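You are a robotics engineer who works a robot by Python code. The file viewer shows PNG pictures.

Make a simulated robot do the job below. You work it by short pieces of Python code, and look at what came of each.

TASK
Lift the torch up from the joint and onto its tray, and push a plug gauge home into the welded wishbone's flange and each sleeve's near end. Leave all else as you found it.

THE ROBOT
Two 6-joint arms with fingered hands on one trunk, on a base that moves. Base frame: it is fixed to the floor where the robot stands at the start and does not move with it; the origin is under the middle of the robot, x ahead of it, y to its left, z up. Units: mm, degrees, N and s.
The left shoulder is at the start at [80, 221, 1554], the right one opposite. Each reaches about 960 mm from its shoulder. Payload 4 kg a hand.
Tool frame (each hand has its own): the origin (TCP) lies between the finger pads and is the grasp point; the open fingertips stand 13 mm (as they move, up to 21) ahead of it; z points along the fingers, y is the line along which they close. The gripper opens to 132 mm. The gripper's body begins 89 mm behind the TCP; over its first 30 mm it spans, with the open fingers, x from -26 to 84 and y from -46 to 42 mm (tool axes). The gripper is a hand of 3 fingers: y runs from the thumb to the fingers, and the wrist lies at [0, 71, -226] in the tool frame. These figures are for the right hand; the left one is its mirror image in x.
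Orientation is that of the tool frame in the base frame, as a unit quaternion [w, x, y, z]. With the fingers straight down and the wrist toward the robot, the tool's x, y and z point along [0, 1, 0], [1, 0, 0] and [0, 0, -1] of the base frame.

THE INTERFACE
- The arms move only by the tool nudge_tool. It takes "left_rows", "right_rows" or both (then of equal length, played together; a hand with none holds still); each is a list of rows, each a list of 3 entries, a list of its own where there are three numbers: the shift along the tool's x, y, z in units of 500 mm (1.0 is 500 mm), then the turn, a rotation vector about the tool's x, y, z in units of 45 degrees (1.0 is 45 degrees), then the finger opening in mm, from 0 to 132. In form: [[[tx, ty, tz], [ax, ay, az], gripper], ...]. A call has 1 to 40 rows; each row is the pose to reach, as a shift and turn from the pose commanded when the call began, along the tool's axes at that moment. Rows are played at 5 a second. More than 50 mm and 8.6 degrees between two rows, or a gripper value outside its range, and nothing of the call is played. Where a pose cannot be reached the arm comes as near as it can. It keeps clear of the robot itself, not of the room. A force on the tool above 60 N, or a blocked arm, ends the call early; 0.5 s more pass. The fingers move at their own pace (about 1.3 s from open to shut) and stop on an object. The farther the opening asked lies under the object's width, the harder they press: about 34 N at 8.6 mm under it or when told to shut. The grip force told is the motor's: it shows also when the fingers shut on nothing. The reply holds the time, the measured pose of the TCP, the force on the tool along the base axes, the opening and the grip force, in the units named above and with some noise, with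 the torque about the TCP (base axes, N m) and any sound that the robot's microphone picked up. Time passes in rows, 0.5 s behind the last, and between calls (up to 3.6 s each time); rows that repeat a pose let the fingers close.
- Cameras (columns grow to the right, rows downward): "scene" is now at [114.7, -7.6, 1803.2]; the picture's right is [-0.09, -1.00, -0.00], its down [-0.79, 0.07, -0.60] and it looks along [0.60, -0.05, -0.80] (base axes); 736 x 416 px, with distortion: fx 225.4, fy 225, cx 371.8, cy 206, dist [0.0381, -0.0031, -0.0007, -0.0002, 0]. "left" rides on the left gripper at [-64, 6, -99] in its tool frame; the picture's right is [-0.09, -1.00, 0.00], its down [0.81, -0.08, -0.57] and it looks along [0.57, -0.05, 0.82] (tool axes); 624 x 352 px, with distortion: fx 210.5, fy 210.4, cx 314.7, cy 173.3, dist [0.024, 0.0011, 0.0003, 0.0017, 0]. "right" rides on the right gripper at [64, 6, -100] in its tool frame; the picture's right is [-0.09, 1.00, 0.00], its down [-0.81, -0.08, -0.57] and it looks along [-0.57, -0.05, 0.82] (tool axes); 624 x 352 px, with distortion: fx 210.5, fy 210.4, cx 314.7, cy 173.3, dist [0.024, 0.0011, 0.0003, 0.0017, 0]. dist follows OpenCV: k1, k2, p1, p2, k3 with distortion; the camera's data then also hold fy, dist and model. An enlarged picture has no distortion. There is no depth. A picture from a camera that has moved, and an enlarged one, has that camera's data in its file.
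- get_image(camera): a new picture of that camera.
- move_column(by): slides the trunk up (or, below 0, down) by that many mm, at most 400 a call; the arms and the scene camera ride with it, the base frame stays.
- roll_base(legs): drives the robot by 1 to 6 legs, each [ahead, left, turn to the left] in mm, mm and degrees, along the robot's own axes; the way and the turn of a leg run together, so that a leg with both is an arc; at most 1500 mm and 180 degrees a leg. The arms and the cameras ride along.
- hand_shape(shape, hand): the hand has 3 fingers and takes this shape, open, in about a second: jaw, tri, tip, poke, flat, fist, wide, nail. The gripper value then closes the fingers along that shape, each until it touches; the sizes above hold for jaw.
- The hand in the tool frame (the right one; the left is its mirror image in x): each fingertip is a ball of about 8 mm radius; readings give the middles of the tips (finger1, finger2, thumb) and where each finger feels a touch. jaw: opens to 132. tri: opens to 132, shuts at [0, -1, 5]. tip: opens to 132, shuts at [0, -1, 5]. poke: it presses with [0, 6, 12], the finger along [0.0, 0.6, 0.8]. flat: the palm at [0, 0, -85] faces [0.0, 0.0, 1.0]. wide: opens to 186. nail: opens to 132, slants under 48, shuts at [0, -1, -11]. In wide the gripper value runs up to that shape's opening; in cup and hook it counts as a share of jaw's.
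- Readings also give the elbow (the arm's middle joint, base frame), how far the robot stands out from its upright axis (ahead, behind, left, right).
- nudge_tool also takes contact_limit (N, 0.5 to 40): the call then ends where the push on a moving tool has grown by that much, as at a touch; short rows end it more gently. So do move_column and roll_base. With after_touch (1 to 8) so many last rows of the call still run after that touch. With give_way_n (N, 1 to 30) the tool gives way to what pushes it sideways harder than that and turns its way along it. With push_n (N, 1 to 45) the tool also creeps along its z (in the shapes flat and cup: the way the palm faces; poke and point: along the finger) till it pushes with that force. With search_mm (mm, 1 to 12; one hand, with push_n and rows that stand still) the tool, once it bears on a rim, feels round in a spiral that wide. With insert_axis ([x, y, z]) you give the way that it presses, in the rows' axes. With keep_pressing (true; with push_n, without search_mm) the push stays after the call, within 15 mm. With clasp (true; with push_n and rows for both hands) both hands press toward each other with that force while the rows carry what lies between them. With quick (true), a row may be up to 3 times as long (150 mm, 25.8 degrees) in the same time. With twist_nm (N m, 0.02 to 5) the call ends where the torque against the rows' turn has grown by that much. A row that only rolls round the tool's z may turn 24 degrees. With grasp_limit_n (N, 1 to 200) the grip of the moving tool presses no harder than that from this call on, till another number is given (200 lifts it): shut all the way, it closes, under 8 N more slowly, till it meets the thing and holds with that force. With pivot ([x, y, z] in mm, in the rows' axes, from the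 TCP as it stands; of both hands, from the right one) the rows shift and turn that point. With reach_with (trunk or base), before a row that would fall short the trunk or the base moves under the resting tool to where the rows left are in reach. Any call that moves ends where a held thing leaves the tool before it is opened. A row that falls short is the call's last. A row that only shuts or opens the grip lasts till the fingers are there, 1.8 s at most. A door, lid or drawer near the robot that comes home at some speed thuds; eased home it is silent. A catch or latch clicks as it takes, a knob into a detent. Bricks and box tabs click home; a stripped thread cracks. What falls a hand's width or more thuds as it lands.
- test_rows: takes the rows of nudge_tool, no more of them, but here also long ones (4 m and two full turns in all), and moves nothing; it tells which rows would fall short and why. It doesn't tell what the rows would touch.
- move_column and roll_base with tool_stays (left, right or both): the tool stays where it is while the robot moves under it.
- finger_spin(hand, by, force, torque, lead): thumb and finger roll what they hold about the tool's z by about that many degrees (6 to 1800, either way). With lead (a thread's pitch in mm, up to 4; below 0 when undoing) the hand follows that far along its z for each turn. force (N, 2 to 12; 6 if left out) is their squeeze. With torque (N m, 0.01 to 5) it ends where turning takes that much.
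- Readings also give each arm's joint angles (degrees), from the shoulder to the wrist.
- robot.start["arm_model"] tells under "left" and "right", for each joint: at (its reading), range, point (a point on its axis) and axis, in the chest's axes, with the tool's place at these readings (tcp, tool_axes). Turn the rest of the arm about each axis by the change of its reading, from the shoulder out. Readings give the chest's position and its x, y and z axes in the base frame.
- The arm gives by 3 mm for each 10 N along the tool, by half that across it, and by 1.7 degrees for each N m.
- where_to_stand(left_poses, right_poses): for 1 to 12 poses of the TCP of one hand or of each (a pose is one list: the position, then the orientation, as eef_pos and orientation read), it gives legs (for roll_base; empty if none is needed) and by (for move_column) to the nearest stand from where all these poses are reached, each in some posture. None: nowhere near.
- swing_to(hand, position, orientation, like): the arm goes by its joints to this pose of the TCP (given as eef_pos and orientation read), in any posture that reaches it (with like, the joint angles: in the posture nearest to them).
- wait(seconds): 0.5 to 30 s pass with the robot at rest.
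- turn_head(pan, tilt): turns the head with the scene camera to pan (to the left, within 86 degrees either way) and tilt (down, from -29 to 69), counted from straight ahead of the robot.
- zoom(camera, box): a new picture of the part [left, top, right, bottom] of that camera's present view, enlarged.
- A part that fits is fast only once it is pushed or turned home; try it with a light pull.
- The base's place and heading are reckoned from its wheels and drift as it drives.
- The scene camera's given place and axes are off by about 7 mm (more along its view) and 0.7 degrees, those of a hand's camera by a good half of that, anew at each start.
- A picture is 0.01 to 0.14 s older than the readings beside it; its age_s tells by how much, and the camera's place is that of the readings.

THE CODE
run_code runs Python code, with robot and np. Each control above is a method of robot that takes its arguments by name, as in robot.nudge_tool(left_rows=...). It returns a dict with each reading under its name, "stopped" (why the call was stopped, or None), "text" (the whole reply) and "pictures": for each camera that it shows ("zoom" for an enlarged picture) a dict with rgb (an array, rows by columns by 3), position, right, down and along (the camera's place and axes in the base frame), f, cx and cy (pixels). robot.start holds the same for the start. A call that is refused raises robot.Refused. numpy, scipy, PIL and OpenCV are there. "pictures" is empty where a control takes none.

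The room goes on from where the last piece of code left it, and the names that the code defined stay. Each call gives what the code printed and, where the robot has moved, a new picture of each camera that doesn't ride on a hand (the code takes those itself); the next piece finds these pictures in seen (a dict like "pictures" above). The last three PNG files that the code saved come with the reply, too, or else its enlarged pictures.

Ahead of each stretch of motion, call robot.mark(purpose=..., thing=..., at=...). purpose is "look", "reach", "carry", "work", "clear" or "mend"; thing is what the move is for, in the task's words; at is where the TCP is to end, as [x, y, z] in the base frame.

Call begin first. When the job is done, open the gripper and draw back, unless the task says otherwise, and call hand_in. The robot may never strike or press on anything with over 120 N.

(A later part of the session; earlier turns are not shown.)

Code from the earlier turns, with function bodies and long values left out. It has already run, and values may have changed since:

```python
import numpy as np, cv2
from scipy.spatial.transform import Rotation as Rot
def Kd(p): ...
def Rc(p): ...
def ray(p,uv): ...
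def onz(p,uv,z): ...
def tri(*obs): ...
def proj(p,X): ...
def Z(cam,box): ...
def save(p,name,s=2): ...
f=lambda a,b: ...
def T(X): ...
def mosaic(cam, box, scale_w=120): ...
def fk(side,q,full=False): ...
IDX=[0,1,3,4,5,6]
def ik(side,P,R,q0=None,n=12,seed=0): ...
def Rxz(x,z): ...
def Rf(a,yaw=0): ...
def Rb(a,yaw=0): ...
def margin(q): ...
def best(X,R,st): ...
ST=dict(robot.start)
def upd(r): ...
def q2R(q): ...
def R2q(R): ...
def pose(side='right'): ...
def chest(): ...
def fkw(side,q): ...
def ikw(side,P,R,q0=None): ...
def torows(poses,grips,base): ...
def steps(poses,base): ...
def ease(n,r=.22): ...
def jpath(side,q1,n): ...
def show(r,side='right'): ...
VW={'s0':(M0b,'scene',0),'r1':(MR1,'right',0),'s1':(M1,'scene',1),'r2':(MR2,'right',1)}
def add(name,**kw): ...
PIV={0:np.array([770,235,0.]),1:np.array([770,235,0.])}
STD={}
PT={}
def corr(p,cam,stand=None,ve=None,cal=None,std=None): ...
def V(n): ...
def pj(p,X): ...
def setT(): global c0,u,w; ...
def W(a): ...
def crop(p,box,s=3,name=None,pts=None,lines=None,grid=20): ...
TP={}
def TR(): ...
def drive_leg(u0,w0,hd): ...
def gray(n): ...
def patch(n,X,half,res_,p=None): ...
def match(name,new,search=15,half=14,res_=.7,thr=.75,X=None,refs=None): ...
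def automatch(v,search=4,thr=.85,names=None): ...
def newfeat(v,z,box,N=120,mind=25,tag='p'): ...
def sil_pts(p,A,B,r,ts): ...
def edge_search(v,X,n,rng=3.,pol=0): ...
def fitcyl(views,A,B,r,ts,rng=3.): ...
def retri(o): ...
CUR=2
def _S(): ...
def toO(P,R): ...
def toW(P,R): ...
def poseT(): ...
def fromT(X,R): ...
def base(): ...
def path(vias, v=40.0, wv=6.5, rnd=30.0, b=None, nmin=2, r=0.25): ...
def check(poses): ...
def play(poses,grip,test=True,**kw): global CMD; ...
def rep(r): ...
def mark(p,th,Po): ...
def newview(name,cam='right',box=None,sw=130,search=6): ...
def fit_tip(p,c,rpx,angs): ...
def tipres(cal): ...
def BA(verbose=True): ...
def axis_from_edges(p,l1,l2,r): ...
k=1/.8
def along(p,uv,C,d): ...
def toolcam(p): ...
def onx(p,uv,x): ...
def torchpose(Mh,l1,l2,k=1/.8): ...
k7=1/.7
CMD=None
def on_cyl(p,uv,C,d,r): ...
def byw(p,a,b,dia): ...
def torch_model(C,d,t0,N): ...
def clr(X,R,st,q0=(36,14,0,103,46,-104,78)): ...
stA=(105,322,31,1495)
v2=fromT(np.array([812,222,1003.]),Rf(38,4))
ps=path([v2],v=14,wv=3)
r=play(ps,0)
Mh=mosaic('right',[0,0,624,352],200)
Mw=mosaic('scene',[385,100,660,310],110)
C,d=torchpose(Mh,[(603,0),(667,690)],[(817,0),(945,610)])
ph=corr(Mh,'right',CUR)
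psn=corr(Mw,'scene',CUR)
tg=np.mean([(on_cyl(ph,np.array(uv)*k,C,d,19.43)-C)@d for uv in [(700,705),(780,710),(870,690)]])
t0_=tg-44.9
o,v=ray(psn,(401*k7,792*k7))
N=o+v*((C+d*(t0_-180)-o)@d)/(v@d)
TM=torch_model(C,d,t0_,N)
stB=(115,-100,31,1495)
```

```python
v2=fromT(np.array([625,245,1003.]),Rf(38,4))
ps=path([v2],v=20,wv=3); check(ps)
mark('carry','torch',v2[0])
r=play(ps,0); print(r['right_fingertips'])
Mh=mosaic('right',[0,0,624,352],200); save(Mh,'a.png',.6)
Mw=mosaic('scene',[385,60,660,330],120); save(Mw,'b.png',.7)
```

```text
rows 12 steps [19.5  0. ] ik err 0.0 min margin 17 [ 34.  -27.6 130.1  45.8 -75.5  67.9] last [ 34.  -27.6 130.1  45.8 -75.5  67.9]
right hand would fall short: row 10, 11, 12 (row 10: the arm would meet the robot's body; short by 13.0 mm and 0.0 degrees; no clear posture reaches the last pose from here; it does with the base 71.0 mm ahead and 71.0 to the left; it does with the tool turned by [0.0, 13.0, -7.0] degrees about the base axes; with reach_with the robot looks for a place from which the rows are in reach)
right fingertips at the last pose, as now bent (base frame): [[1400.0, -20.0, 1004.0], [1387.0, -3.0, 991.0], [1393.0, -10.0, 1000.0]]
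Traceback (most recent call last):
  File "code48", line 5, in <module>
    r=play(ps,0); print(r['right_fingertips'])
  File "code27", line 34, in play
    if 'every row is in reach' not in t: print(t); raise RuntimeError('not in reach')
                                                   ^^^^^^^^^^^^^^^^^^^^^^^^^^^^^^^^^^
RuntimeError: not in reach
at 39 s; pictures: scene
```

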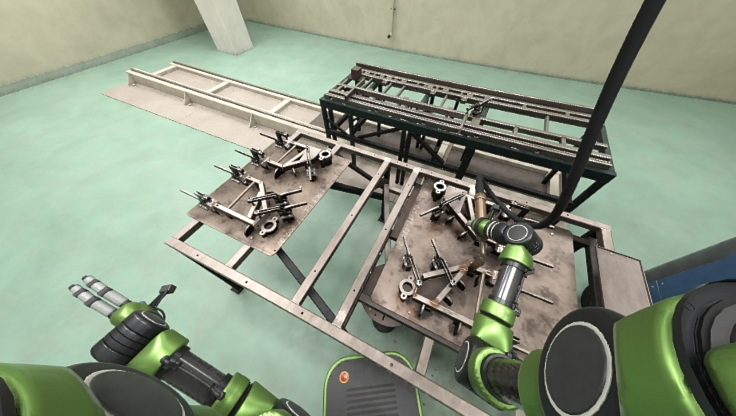

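```python
for st in [(20,-100,31,1495),(20,-100,31,1380),(20,-130,31,1380)]:
  for X,a,y in [((690,-300,950),42,5),((750,-380,910),45,6),((800,-457,875),45,7),((800,-457,760),45,7)]:
    print(st,X,a,y,clr(np.array(X,float),Rf(a,y),st))
v2=fromT(np.array([688,245,1003.]),Rf(38,4))
ps=path([v2],v=20,wv=3); check(ps)
mark('carry','torch',v2[0])
r=play(ps,0); print(r['right_fingertips'])
Mw=mosaic('scene',[385,60,660,330],120); save(Mw,'b.png',.7)
```

```text
(20, -100, 31, 1495) (690, -300, 950) 42 5 ('clr 57 e 0', [53, -2, 98, 54, -84, 47], 'pitch -6 yaw 9', 'boot', [921.0, -262.0, 956.0])
(20, -100, 31, 1495) (750, -380, 910) 45 6 ('clr 75 e 0', [60, 12, 73, 57, -83, 31], 'pitch -3 yaw 10', 'boot', [980.0, -338.0, 929.0])
(20, -100, 31, 1495) (800, -457, 875) 45 7 ('clr 116 e 0', [65, 34, 33, 59, -78, 13], 'pitch -3 yaw 11', 'boot', [1029.0, -411.0, 894.0])
(20, -100, 31, 1495) (800, -457, 760) 45 7 ('clr 106 e 54', [62, 37, 12, 64, -59, -1], 'pitch -3 yaw 11', 'boot', [1029.0, -411.0, 779.0])
(20, -100, 31, 1380) (690, -300, 950) 42 5 ('clr 47 e 0', [53, 1, 114, 54, -95, 63], 'pitch -6 yaw 9', 'boot', [921.0, -262.0, 956.0])
(20, -100, 31, 1380) (750, -380, 910) 45 6 ('clr 30 e 0', [60, 12, 93, 57, -94, 48], 'pitch -3 yaw 10', 'boot', [980.0, -338.0, 929.0])
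(20, -100, 31, 1380) (800, -457, 875) 45 7 ('clr 52 e 0', [65, 25, 67, 57, -92, 34], 'pitch -3 yaw 11', 'boot', [1029.0, -411.0, 894.0])
(20, -100, 31, 1380) (800, -457, 760) 45 7 ('clr 116 e 0', [65, 34, 33, 59, -78, 13], 'pitch -3 yaw 11', 'boot', [1029.0, -411.0, 779.0])
(20, -130, 31, 1380) (690, -300, 950) 42 5 ('clr 56 e 0', [48, -1, 116, 52, -92, 65], 'pitch -6 yaw 9', 'boot', [921.0, -262.0, 956.0])
(20, -130, 31, 1380) (750, -380, 910) 45 6 ('clr 37 e 0', [57, 9, 96, 56, -91, 50], 'pitch -3 yaw 10', 'boot', [980.0, -338.0, 929.0])
(20, -130, 31, 1380) (800, -457, 875) 45 7 ('clr 50 e 0', [62, 22, 71, 57, -90, 37], 'pitch -3 yaw 11', 'boot', [1029.0, -411.0, 894.0])
(20, -130, 31, 1380) (800, -457, 760) 45 7 ('clr 108 e 0', [62, 29, 42, 59, -78, 17], 'pitch -3 yaw 11', 'boot', [1029.0, -411.0, 779.0])
rows 8 steps [19.5  0. ] ik err 0.0 min margin 24 [ 33.3 -17.1 123.   45.  -77.4  70.8] last [ 33.3 -17.1 123.   45.  -77.4  70.8]
t 41.4 stop None | T [ 686.7  247.9 1001. ] F [  0.8   1.2 -14.9] M [0.02, 1.4, 0.34] w 0.0 gf 33.7 q [ 33.2 -18.4 123.6  45.4 -76.   70.3]
    {'right_touch': [[11.9, 8.9, -3.9], [-13.3, 25.2, -67.1], [4.0, -8.3, -17.4]]}
[[11.8, 3.5, 4.6], [-11.9, -1.1, 1.0], [-0.7, 1.1, -0.4]]
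at 41 s; pictures: scene, b.png
```

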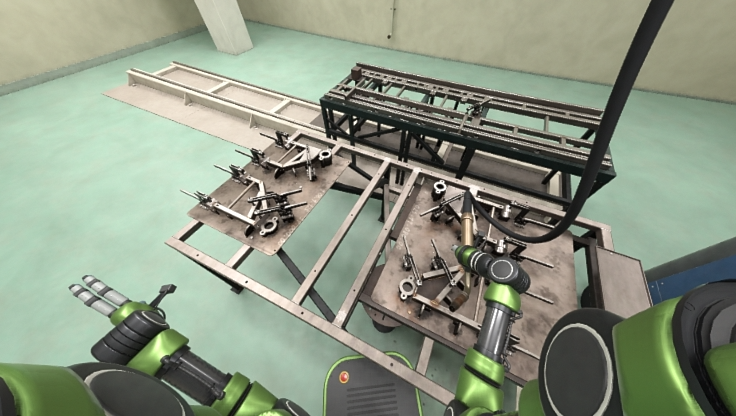

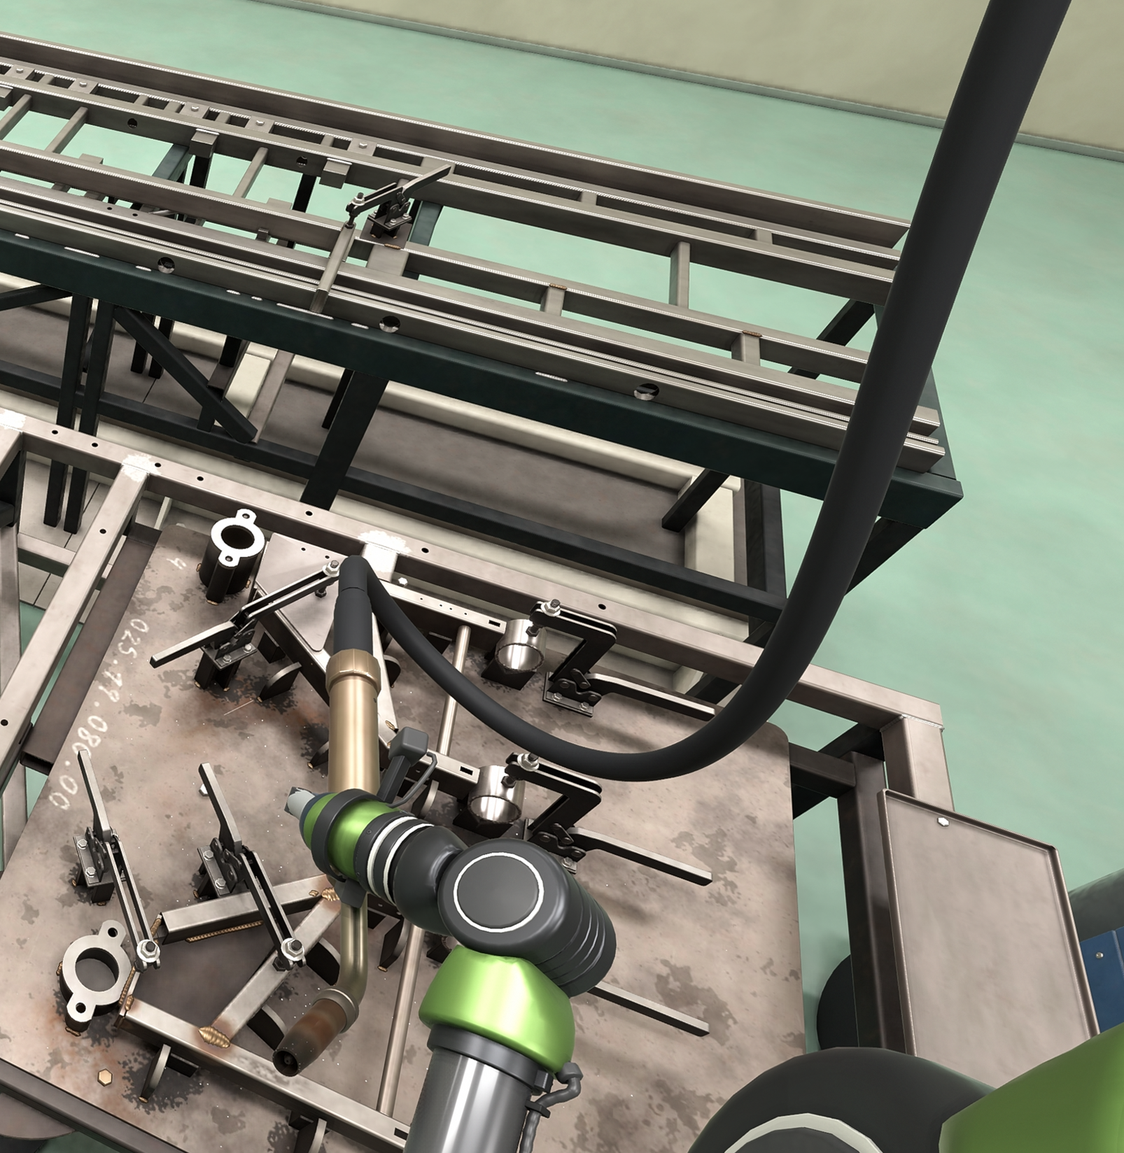

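```python
def drive_leg(u0,w0,hd):
    x,y,h=ST['robot x, y, heading']; tg,Rg=fromT(np.array([u0,w0,0.]),Rot.from_euler('z',hd,degrees=True).as_matrix()); hT_=np.degrees(np.arctan2(Rg[1,0],Rg[0,0]))
    th=np.radians(hT_-h); Rz=Rot.from_euler('z',-h,degrees=True).as_matrix(); d=(Rz@(tg-np.array([x,y,0])))[:2]
    if abs(th)>1e-4:
        Vm=np.array([[np.sin(th)/th,-(1-np.cos(th))/th],[(1-np.cos(th))/th,np.sin(th)/th]]); d=np.linalg.solve(Vm,d)
    return [float(d[0]),float(d[1]),float(np.degrees(th))]
def newstand():
    global CUR,CMD
    Rz,t=_S(); piv=np.r_[ST['robot x, y, heading'][:2],0]; wv=toW(piv,np.eye(3))[0]; yaw=STD.get(CUR,np.zeros(3))[2]
    CUR=max(PIV)+1; PIV[CUR]=piv; STD[CUR]=np.r_[(wv-piv)[:2],yaw]; CMD=None
def baseT():
    x,y,h=ST['robot x, y, heading']; P,R=toW(np.array([x,y,0.]),Rot.from_euler('z',h,degrees=True).as_matrix()); R=TR().T@R
    return (*T(P)[:2].round(1),round(np.degrees(np.arctan2(R[1,0],R[0,0])),1),ST['chest position'][2])
print(baseT()); leg=drive_leg(10,-155,31); leg[2]=0.; print(leg)
mark('carry','torch',fromT(poseT()[0]+[-95,-477,0],np.eye(3))[0])
r=upd(robot.roll_base(legs=[leg],contact_limit=14)); newstand(); rep(r); print(baseT(),r['right_fingertips'])
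Mh=mosaic('right',[0,0,624,352],200); save(Mh,'a.png',.8)
Mw=mosaic('scene',[300,30,700,340],130); save(Mw,'b.png',.7)
```

```text
(np.float64(105.5), np.float64(322.2), np.float64(31.2), 1493.1)
[-328.14075802029794, -359.3983673137211, 0.0]
t 51.6 stop None | T [ 596.6 -221.4 1001.4] F [  0.1   1.8 -14.8] M [-0.2, 1.4, 0.36] w 0.0 gf 34.0 q [ 32.8 -18.5 123.7  44.7 -75.6  70.4]
    {'right_touch': [[11.9, 9.0, -4.1], [-12.7, 24.9, -66.1], [3.5, -8.5, -18.2]]}
(np.float64(15.6), np.float64(-149.6), np.float64(31.1), 1492.6) [[11.8, 4.0, 4.4], [-12.2, -2.3, 0.4], [-0.7, 1.1, -0.4]]
at 52 s; pictures: scene, a.png, b.png
```

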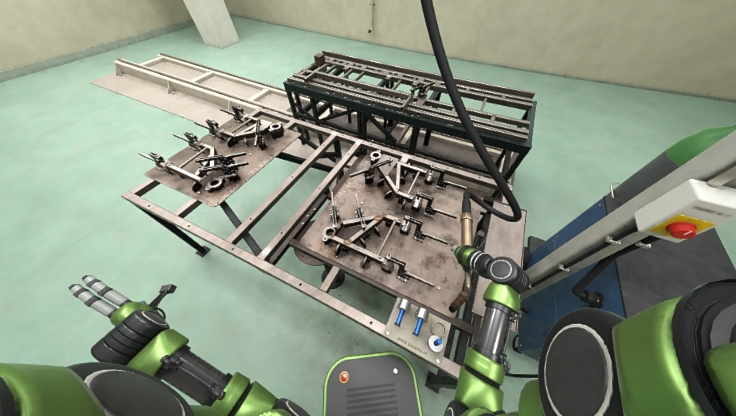

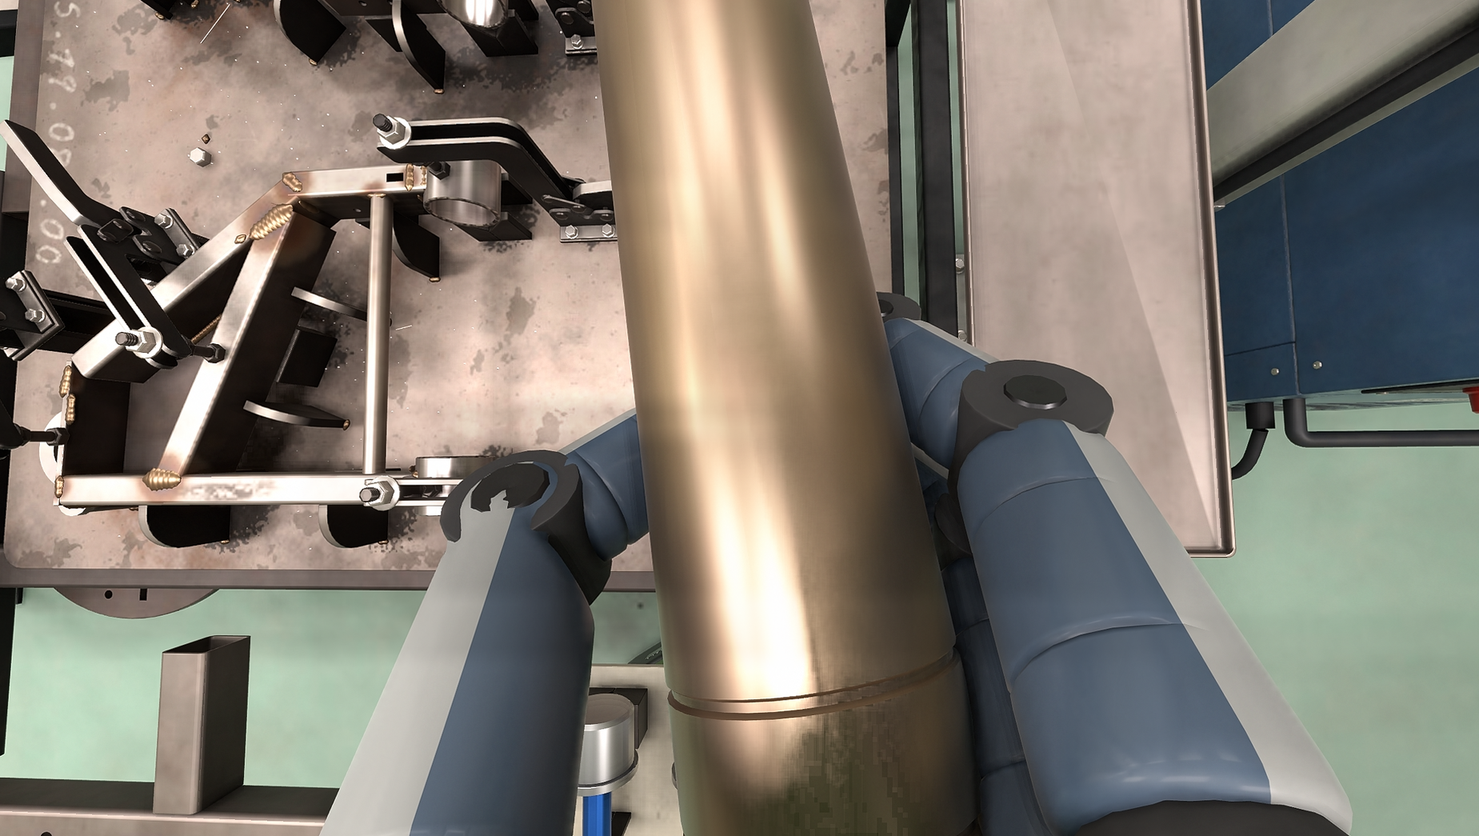

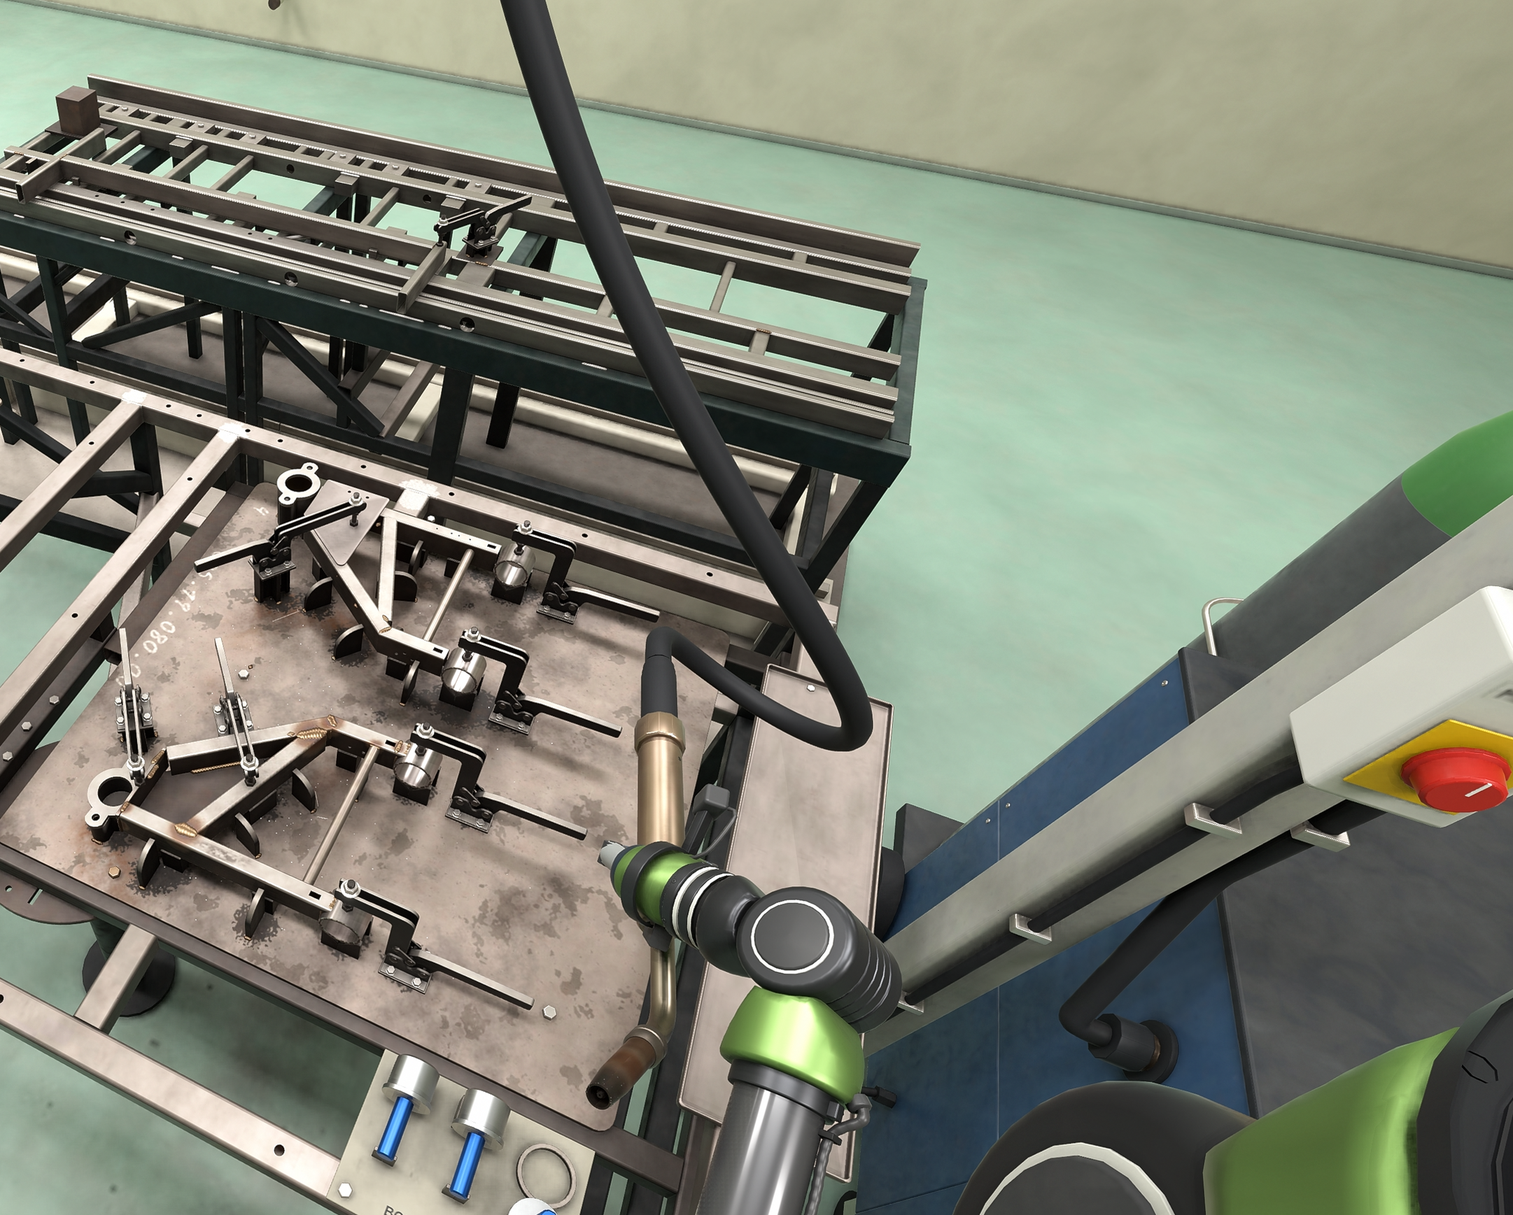

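```python
VW['s4']=(Mw,'scene',CUR); VW['r5']=(Mh,'right',CUR)
big=[n for n in PT if not n.startswith('p')]
print(automatch('s4',20,.92,big),automatch('r5',20,.92,big)); BA(False); print(automatch('s4',4,.9),automatch('r5',4,.9)); BA(); setT(); print(baseT(),poseT()[0])
for k_,o in {'trayNL':dict(s0=(1008,1019),r1=(750,527),s1=(1408,934),r2=(1534,1072)),'trayNR':dict(s0=(1175,1108),r1=(953,644),s1=(1629,917),r2=(1883,1054)),'trayFL':dict(s0=(1295,645),r1=(1203,44),s1=(1231,298),r2=(1442,155)),'trayFR':dict(s0=(1442,700),r1=(1393,104),s1=(1394,290),r2=(1668,132))}.items():
    TP[k_]=retri(o)[0]; print(k_,T(TP[k_]))
print('bolt',T(PT['trayboltN']),'frame',T(PT['hole1']))
C,d=torchpose(Mh,[(593,0),(669,690)],[(810,0),(945,600)])
ph=V('r5'); psn=V('s4')
tg=np.mean([(on_cyl(ph,np.array(uv)*k,C,d,19.43)-C)@d for uv in [(700,705),(780,708),(870,688)]]); print('groove',tg); t0_=tg-44.9
o,v=ray(psn,(598*k7,1096*k7)); N=o+v*((C+d*(t0_-180)-o)@d)/(v@d); print('nozzle',T(N),np.linalg.norm(np.cross(N-C,d)),'boot end',T(C+d*(t0_+327)))
TM=torch_model(C,d,t0_,N)
st=baseT()
for X,a,y in [((597,-221,1001),38,4),((680,-260,980),40,0),((740,-330,940),43,-2),((780,-400,905),45,0),((810,-457,865),45,1)]:
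    print(X,a,y,clr(np.array(X,float),Rf(a,y),st))
```

```text
16 2
91 30
cal {'right': array([ 0.03, -0.47,  0.17, -2.09,  0.83,  3.02]), 'scene': array([  0.11,   0.55,   0.09, -11.74,  -4.5 ,   5.38])} sd [0.05 0.05 0.09 0.42 0.39 0.83 0.05 0.07 0.08 1.09 1.01 2.07] 
stand {0: array([-15.33,  -1.25,  -0.5 ]), 2: array([ 5.47,  5.29, -0.09]), 3: array([-1.08, -0.98, -0.12])} tips [-0.44  0.03  0.17 -0.45 -0.28  0.17]
s0 n=111 rms 0.43; r1 n=25 rms 0.71; s1 n=140 rms 0.24; r2 n=96 rms 0.22; s2 n=69 rms 0.18; r3 n=43 rms 0.32; r4 n=36 rms 0.23; s3 n=75 rms 0.17; s4 n=107 rms 0.16; r5 n=32 rms 0.28 bad 0
{'s3': array([-0.  ,  0.01,  0.02, -0.17,  0.06, -0.05]), 's4': array([0.01, 0.  , 0.01, 0.06, 0.03, 0.3 ]), 'r5': array([ 0.07, -0.01, -0.02,  0.01,  0.16, -0.23])}
table heading -42.5346895734278
(np.float64(15.7), np.float64(-158.6), np.float64(31.0), 1492.6) [ 596.7 -230.9 1001.4]
trayNL [ 509.3 -371.1  725.8]
trayNR [ 506.7 -536.4  730. ]
trayFL [1167.2 -371.2  728.2]
trayFR [1162.5 -536.1  732.2]
bolt [ 520.8 -433.4  724.8] frame [286.4 -13.4 719.5]
axis pt in tool [ 22.5   0.6 -20.5] dir in tool [0.672, -0.091, 0.735] T [ 601.4 -231.  1031.4] yaw 9.0 pitch -8.9
groove -47.69930410862463
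nozzle [ 335.3 -212.3 1133.3] 85.24794919612961 boot end [ 830.2 -194.9  995.3]
(597, -221, 1001) 38 4 ('clr 94 e 0', [30, -17, 123, 44, -75, 73], 'pitch -10 yaw 9', 'boot', [830.0, -184.0, 992.0])
(680, -260, 980) 40 0 ('clr 96 e 0', [35, -7, 109, 45, -72, 68], 'pitch -8 yaw 5', 'boot', [915.0, -239.0, 979.0])
(740, -330, 940) 43 -2 ('clr 93 e 0', [44, 2, 92, 51, -70, 54], 'pitch -5 yaw 3', 'boot', [976.0, -317.0, 952.0])
(780, -400, 905) 45 0 ('clr 91 e 0', [52, 12, 72, 57, -71, 38], 'pitch -3 yaw 5', 'boot', [1015.0, -379.0, 925.0])
(810, -457, 865) 45 1 ('clr 110 e 0', [57, 25, 46, 61, -70, 23], 'pitch -3 yaw 6', 'boot', [1044.0, -432.0, 885.0])
at 52 s; pictures: none, as the robot has not moved
```

```python
vs=[((680,-265,985),39,0),((745,-335,945),41,-3),((790,-405,910),42,-2),((818,-461,878),41,0)]
for X,a,y in vs: print(X,a,y,clr(np.array(X,float),Rf(a,y),st))
print(clr(np.array((818,-461,750.)),Rf(39,0),(*st[:3],st[3]-105)))
vias=[fromT(np.array(X,float),Rf(a,y)) for X,a,y in vs]
ps=path(vias,v=22,wv=3,rnd=40); check(ps)
mark('carry','torch',vias[-1][0])
r=play(ps,0); print(r['right_fingertips'])
Mh=mosaic('right',[0,0,624,352],200); save(Mh,'a.png',.8)
Mw=mosaic('scene',[400,60,680,340],120); save(Mw,'b.png',.7)
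```

```text
(680, -265, 985) 39 0 ('clr 93 e 0', [36, -6, 109, 45, -74, 69], 'pitch -9 yaw 5', 'boot', [915.0, -244.0, 980.0])
(745, -335, 945) 41 -3 ('clr 91 e 0', [44, 4, 92, 50, -71, 58], 'pitch -7 yaw 2', 'boot', [981.0, -327.0, 948.0])
(790, -405, 910) 42 -2 ('clr 88 e 0', [52, 14, 72, 55, -71, 44], 'pitch -6 yaw 3', 'boot', [1026.0, -392.0, 917.0])
(818, -461, 878) 41 0 ('clr 98 e 0', [57, 27, 48, 57, -71, 31], 'pitch -7 yaw 5', 'boot', [1053.0, -440.0, 881.0])
('clr 107 e 0', [56, 31, 38, 58, -69, 27], 'pitch -9 yaw 5', 'boot', [1053.0, -440.0, 745.0])
rows 21 steps [21.   0.8] ik err 0.0 min margin 24 [ 32.7 -17.4 122.6  44.6 -75.5  70.8] last [ 57.2  26.5  48.4  57.2 -71.5  30.8]
t 56.2 stop None | T [ 819.6 -463.1  877.5] F [ -0.6   1.1 -13.9] M [-0.84, 0.95, 0.58] w 0.0 gf 33.9 q [ 57.3  25.2  50.7  56.4 -71.6  30. ]
    {'right_touch': [[11.1, 20.3, -31.4], [-14.2, 24.6, -73.7], [3.8, -15.6, -23.5]]}
[[11.3, -1.2, 2.6], [-12.2, -2.3, 0.4], [0.0, 0.4, 0.5]]
at 57 s; pictures: scene, a.png, b.png
```

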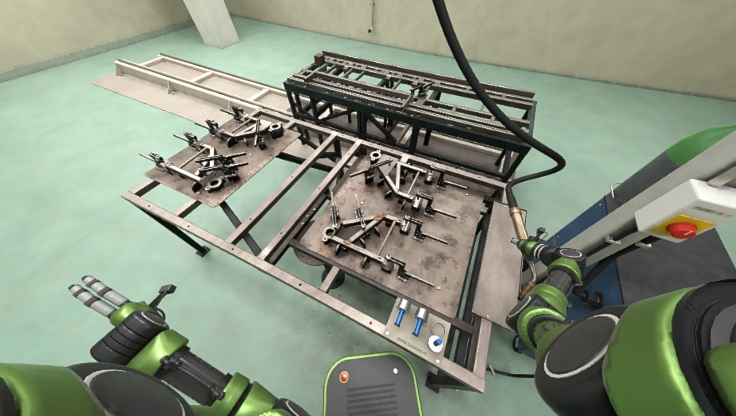

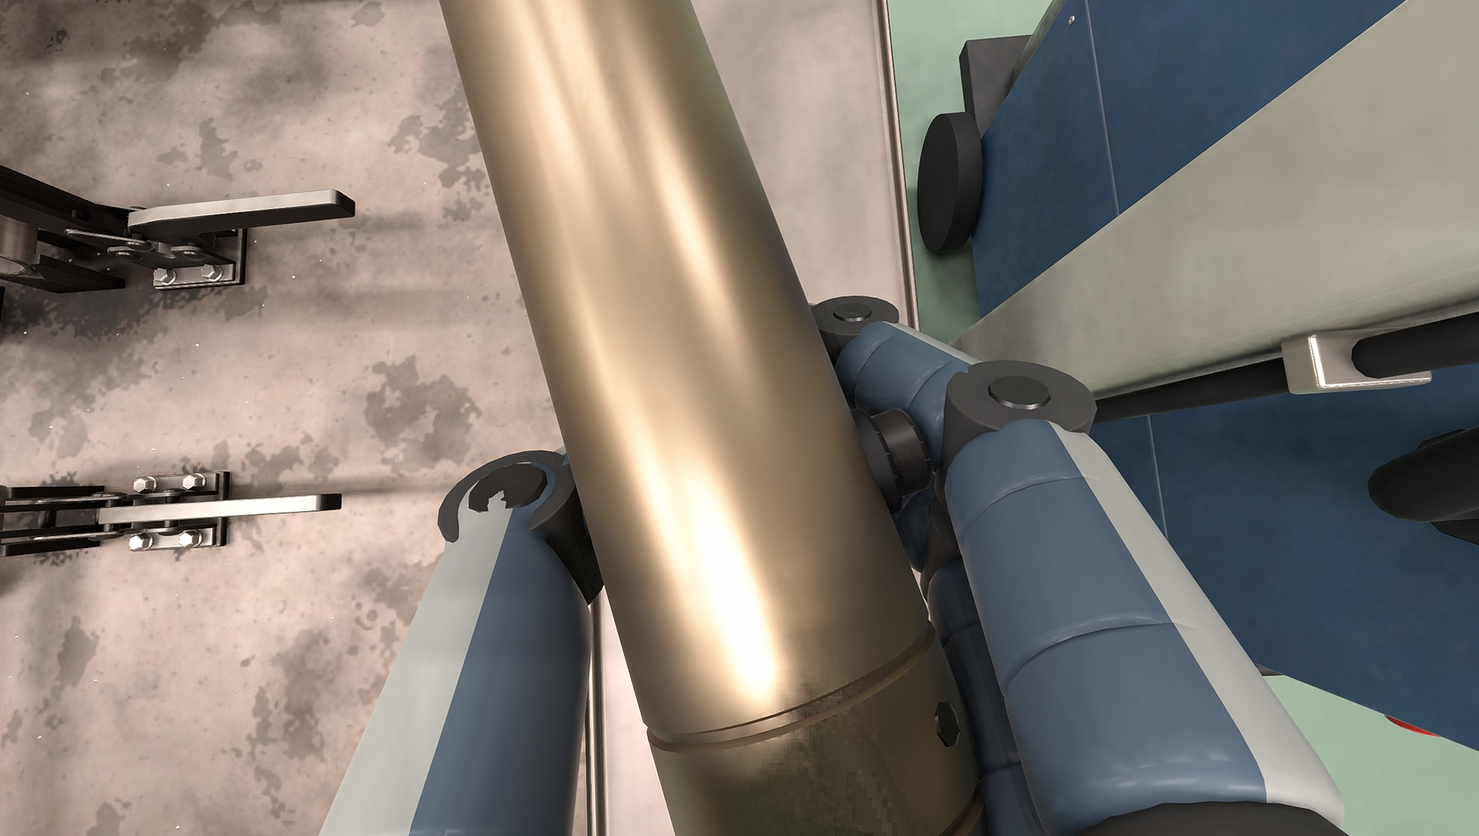

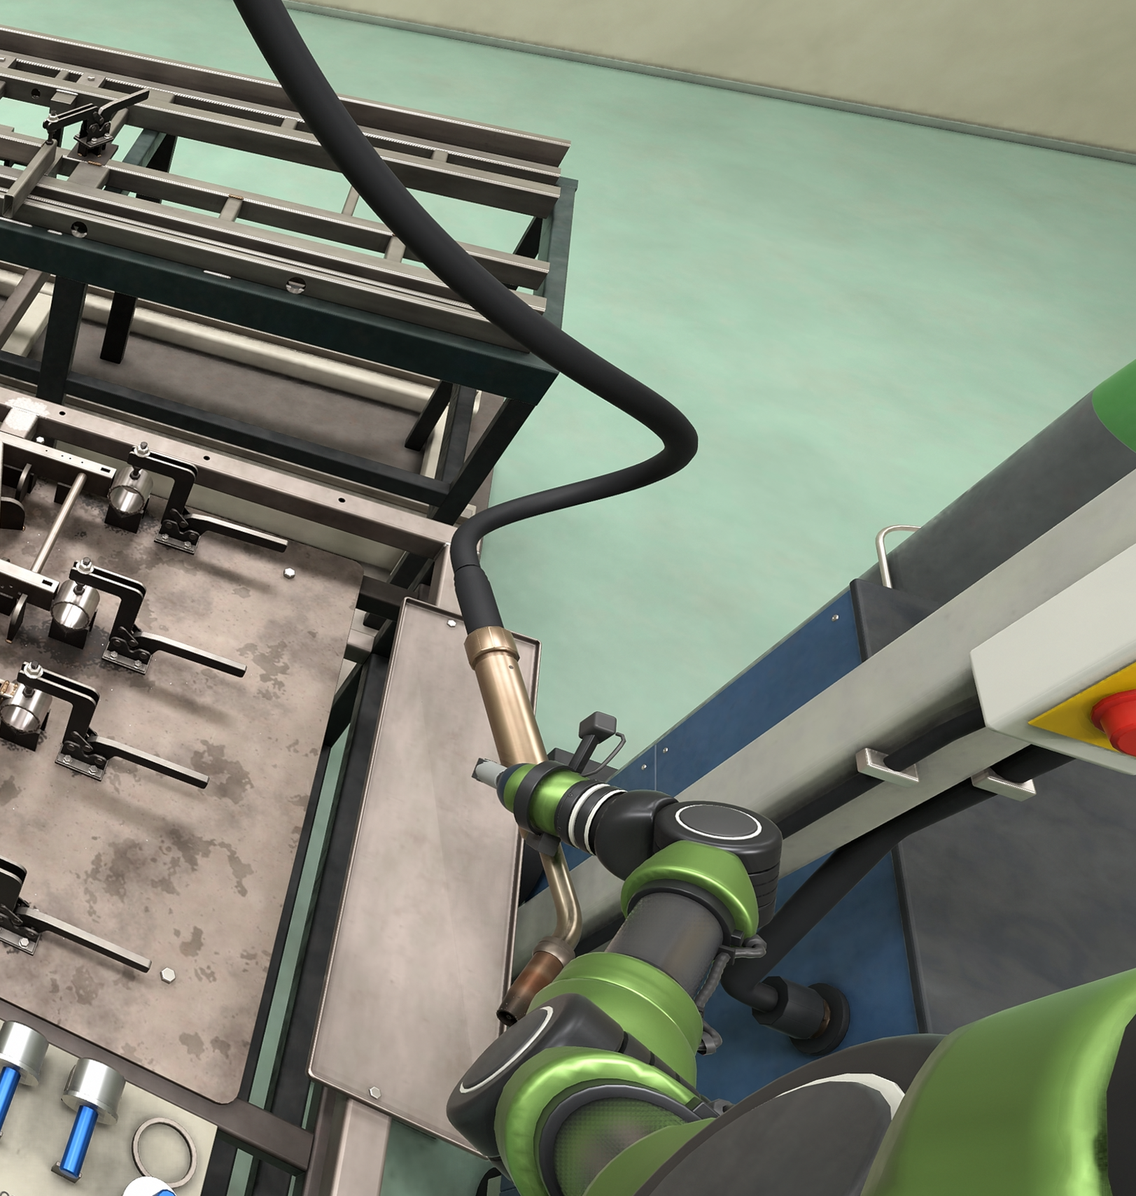

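```python
C,d=torchpose(Mh,[(440,0),(645,715)],[(691,0),(925,605)])
ph=corr(Mh,'right',CUR); psn=corr(Mw,'scene',CUR)
tg=np.mean([(on_cyl(ph,np.array(uv)*k,C,d,19.43)-C)@d for uv in [(700,742),(790,718),(870,680)]]); print('groove',tg); t0_=tg-44.9
o,v=ray(psn,(508*k7,1018*k7)); N=o+v*((C+d*(t0_-180)-o)@d)/(v@d); print('nozzle',T(N),np.linalg.norm(np.cross(N-C,d)),'boot end',T(C+d*(t0_+327)),'front',T(C+d*t0_))
print('check boot',along(psn,(468*k7,568*k7),C,d),t0_+327)
TM=torch_model(C,d,t0_,N)
for a,b in [((255,40),(292,18)),((400,235),(425,212)),((560,370),(577,343)),((668,440),(697,440)),((590,478),(597,500)),((455,535),(480,540))]:
    print('hose',T(byw(psn,np.array(a)*k7,np.array(b)*k7,28)))
print('now',clr(*poseT(),st))
for X,a,y in [((818,-465,878),41,-8),((818,-465,850),41,-12)]: print(X,a,y,clr(np.array(X,float),Rf(a,y),st))
```

```text
axis pt in tool [ 23.2 -10.9 -28.2] dir in tool [0.692, -0.264, 0.671] T [ 817.9 -451.2  913.7] yaw 15.9 pitch -2.5
groove -44.71086339640282
nozzle [ 537.1 -445.7  943. ] 83.88357367561592 boot end [1046.  -386.4  903.3] front [ 731.8 -475.7  917.6]
check boot (np.float64(255.56814828789499), np.float64(0.903145088407563)) 237.3891366035972
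hose [ 989.4   -8.3 1422.8]
hose [1169.1 -175.6 1211.8]
hose [1150.2 -363.7 1127.8]
hose [1383.1 -591.7  919.7]
hose [1267.2 -505.2  899.9]
hose [1195.2 -398.7  831.9]
now ('clr 131 e 0', [57, 27, 47, 57, -71, 29], 'pitch -2 yaw 16', 'boot', [1046.0, -386.0, 903.0])
(818, -465, 878) 41 -8 ('clr 131 e 0', [55, 23, 53, 57, -65, 38], 'pitch -3 yaw 7', 'boot', [1054.0, -424.0, 902.0])
(818, -465, 850) 41 -12 ('clr 126 e 0', [54, 24, 46, 60, -58, 35], 'pitch -3 yaw 3', 'boot', [1056.0, -440.0, 874.0])
at 57 s; pictures: none, as the robot has not moved
```

```python
X,a,y=np.array((815,-478,886.)),29,-6
print(clr(X,Rf(a,y),st)); R=Rf(a,y); print('front',X+R@TM['front'],'neck',(X+TM['neck']@R.T)[[2,-1]])
v=fromT(X,R); ps=path([v],v=14,wv=3); check(ps)
mark('carry','torch',v[0]+[0,0,-135])
r=play(ps,0)
r=upd(robot.move_column(by=-100,contact_limit=15)); CMD=None; rep(r); print(r['right_fingertips'])
Mh=mosaic('right',[0,0,624,352],200); save(Mh,'a.png',.8)
Mw=mosaic('scene',[440,100,640,330],100); save(Mw,'b.png',.7)
```

```text
('clr 109 e 0', [56, 31, 47, 49, -74, 48], 'pitch -15 yaw 10', 'boot', [1049.0, -429.0, 862.0])
front [ 737.3 -482.7  944.5] neck [[ 670.5 -494.2  962.1]
 [ 558.  -432.3 1013.5]]
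rows 6 steps [3.9 2.8] ik err 0.0 min margin 35 [ 56.3  29.7  49.5  49.  -74.6  48.4] last [ 56.3  29.7  49.5  49.  -74.6  48.4]
t 58.9 stop None | T [ 815.7 -478.2  887.3] F [ -0.5   2.6 -12.5] M [-0.82, 0.85, 0.91] w 0.0 gf 34.4 q [ 56.5  28.4  51.6  48.6 -74.8  46.9]
    {'right_touch': [None, [-13.3, 25.5, -73.2], [4.0, -20.7, -28.7]]}
t 66.4 stop None | T [ 815.8 -477.8  787. ] F [ -0.7   2.5 -13.5] M [-0.8, 0.81, 0.76] w 0.0 gf 34.7 q [ 56.4  28.8  50.7  48.6 -74.3  46.8]
    {'right_touch': [None, [-15.0, 23.9, -73.8], [4.9, -21.7, -30.4]]}
[[11.3, -1.2, 2.6], [-12.2, -2.3, 0.4], [0.0, 0.4, 0.5]]
at 66 s; pictures: scene, a.png, b.png
```

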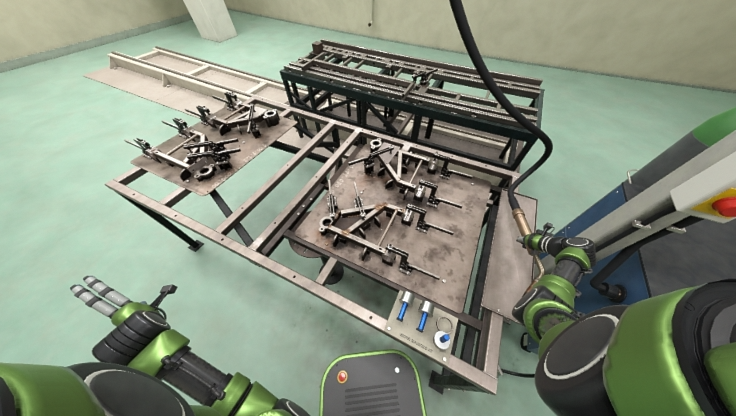

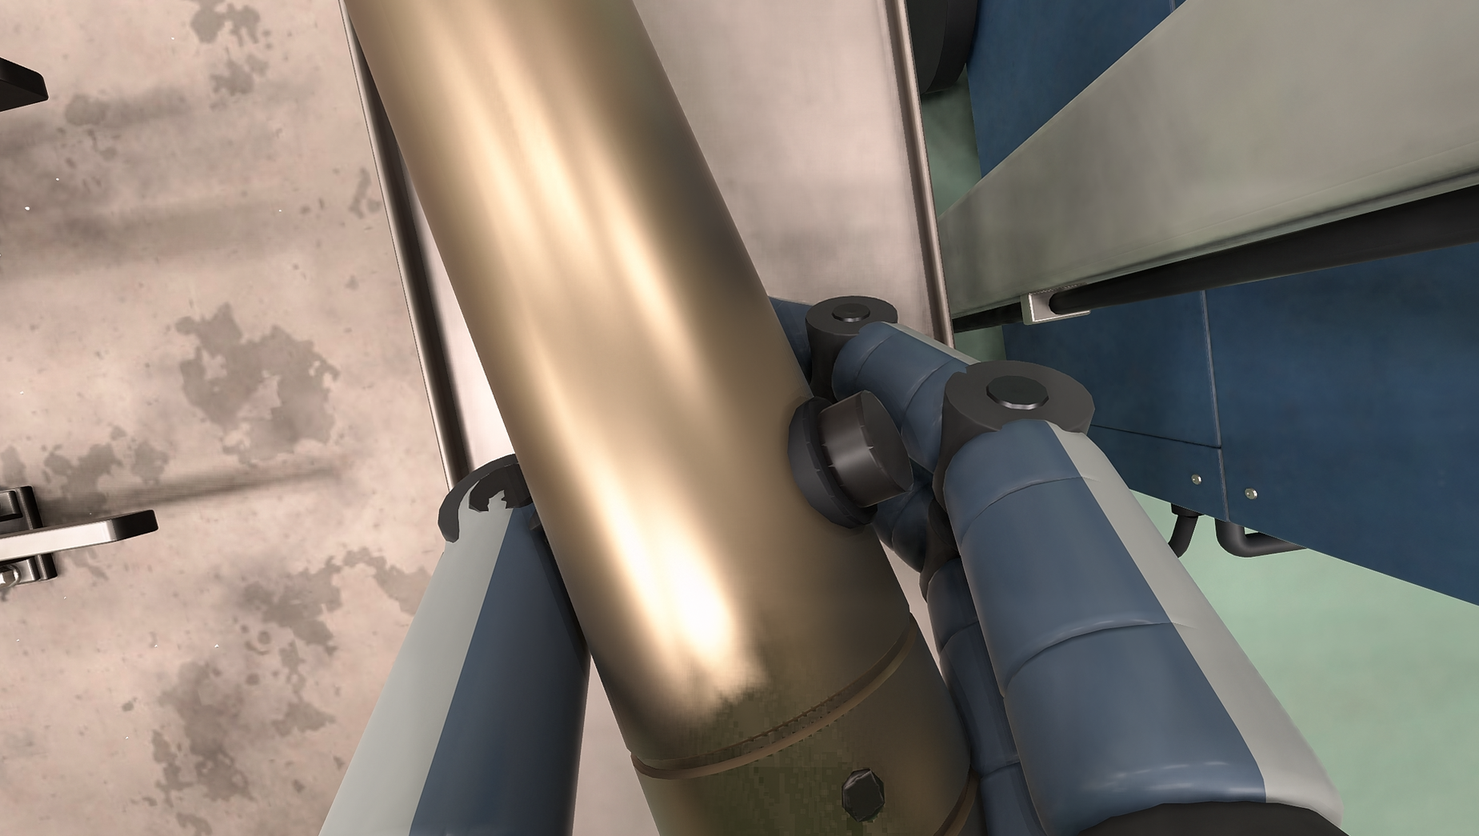

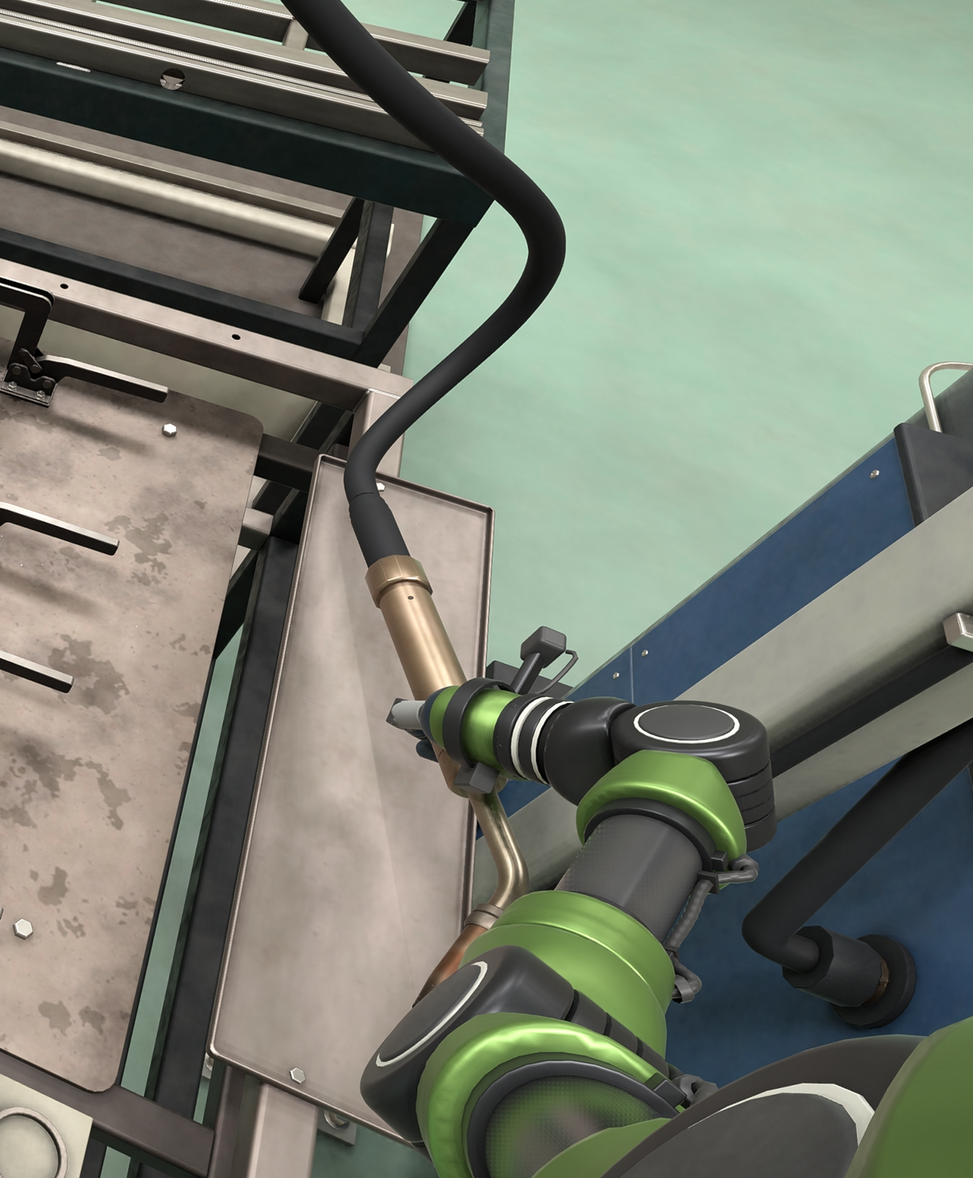

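```python
C,d=torchpose(Mh,[(346,0),(628,748)],[(633,0),(907,605)])
ph=corr(Mh,'right',CUR); psn=corr(Mw,'scene',CUR)
tg=np.mean([(on_cyl(ph,np.array(uv)*k,C,d,19.43)-C)@d for uv in [(690,770),(780,742),(860,692)]]); print('groove',tg); t0_=tg-44.9
kn=on_cyl(ph,np.array((868,448))*k,C,d,31); e=kn-C-d*((kn-C)@d); e/=np.linalg.norm(e); print('knob dir T',TR().T@e*100,(kn-C)@d-t0_)
N=C+d*(t0_-180)-e*79; print('nozzle',T(N),pj(psn,N)*.7,'boot end',T(C+d*(t0_+327)),'ring',T(C+d*(t0_+224)),'front',T(C+d*t0_),'bend',T(C+d*(t0_-75)))
print('check ring',along(psn,(397*k7,580*k7),C,d),t0_+224)
TM=torch_model(C,d,t0_,N)
Pw,Rw=toW(*pose()); Rz,_=_S(); Fw=Rz@np.array(ST['right_force']); Mw_=Rz@np.array(ST['right_ft_torque'])
for t in (100,151):
    Mc=Mw_-np.cross((C+d*(t0_+t)-Pw)/1000,Fw); print(t,'M about',np.round(TR().T@Mc,2).tolist(),'roll',Mc@d)
for a,b in [((300,15),(325,3)),((420,140),(440,115)),((528,245),(565,245)),((440,360),(457,380)),((346,475),(376,478))]:
    print('hose',T(byw(psn,np.array(a)*k7,np.array(b)*k7,28)))
```

```text
axis pt in tool [ 22.2 -13.3 -32.8] dir in tool [0.714, -0.331, 0.617] T [ 819.8 -464.   826.3] yaw 14.3 pitch -10.4
groove -41.23523163461136
knob dir T [ 29.6 -61.9  72.8] 66.88559796877264
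nozzle [ 542.8 -479.7  817. ] [[ 435.2 1042.8]] boot end [1049.3 -405.5  782.6] ring [ 951.2 -430.5  801.3] front [ 737.7 -484.9  841.9] bend [ 666.2 -503.1  855.5]
check ring (np.float64(144.76808871681217), np.float64(0.40976964605198457)) 137.86476836538864
100 M about [-0.47, 0.61, 0.71] roll -0.4332398621782107
151 M about [-0.33, -0.06, 0.58] roll -0.43323986217821103
hose [1734.1 -217.3  903.5]
hose [1462.2 -353.8  937.4]
hose [1293.7 -464.5  943.3]
hose [1352.5 -480.6  736.2]
hose [1198.8 -426.5  688.1]
at 66 s; pictures: none, as the robot has not moved
```

```python
mark('carry','torch',pose()[0]+[0,0,-37])
r=upd(robot.move_column(by=-35,contact_limit=15)); CMD=None; rep(r)
X0,R0=poseT(); v=fromT(np.array((815,-472,751.)),Rf(19,-6)); ps=path([v],v=10,wv=2.2); check(ps)
r=play(ps+[v],0); print(r['right_fingertips'])
Mh=mosaic('right',[0,0,624,352],200); save(Mh,'a.png',.8)
Mw=mosaic('scene',[440,100,640,330],100); save(Mw,'b.png',.7)
```

```text
t 69.8 stop None | T [ 816.8 -477.7  751.2] F [ -1.3   3.2 -12.9] M [-0.82, 0.71, 0.8] w 0.0 gf 34.2 q [ 56.4  29.   50.2  48.7 -74.3  46.5]
    {'right_touch': [None, [-15.0, 26.0, -72.3], [4.0, -24.2, -33.1]]}
rows 7 steps [1.1 2. ] ik err 0.0 min margin 24 [ 54.7  37.   38.8  44.8 -77.1  54.7] last [ 54.7  37.   38.8  44.8 -77.1  54.7]
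t 72.3 stop None | T [ 815.9 -472.5  752.9] F [-1.5  0.6 -9.3] M [-0.2, 0.12, 0.25] w 0.0 gf 34.2 q [ 55.3  36.1  40.6  46.  -77.5  55. ]
    {'right_touch': [None, [-14.5, 24.0, -68.6], [5.2, -20.7, -31.4]]}
[[11.3, -1.2, 2.6], [-12.3, -2.9, 1.0], [-0.7, 1.0, -0.2]]
at 73 s; pictures: scene, a.png, b.png
```

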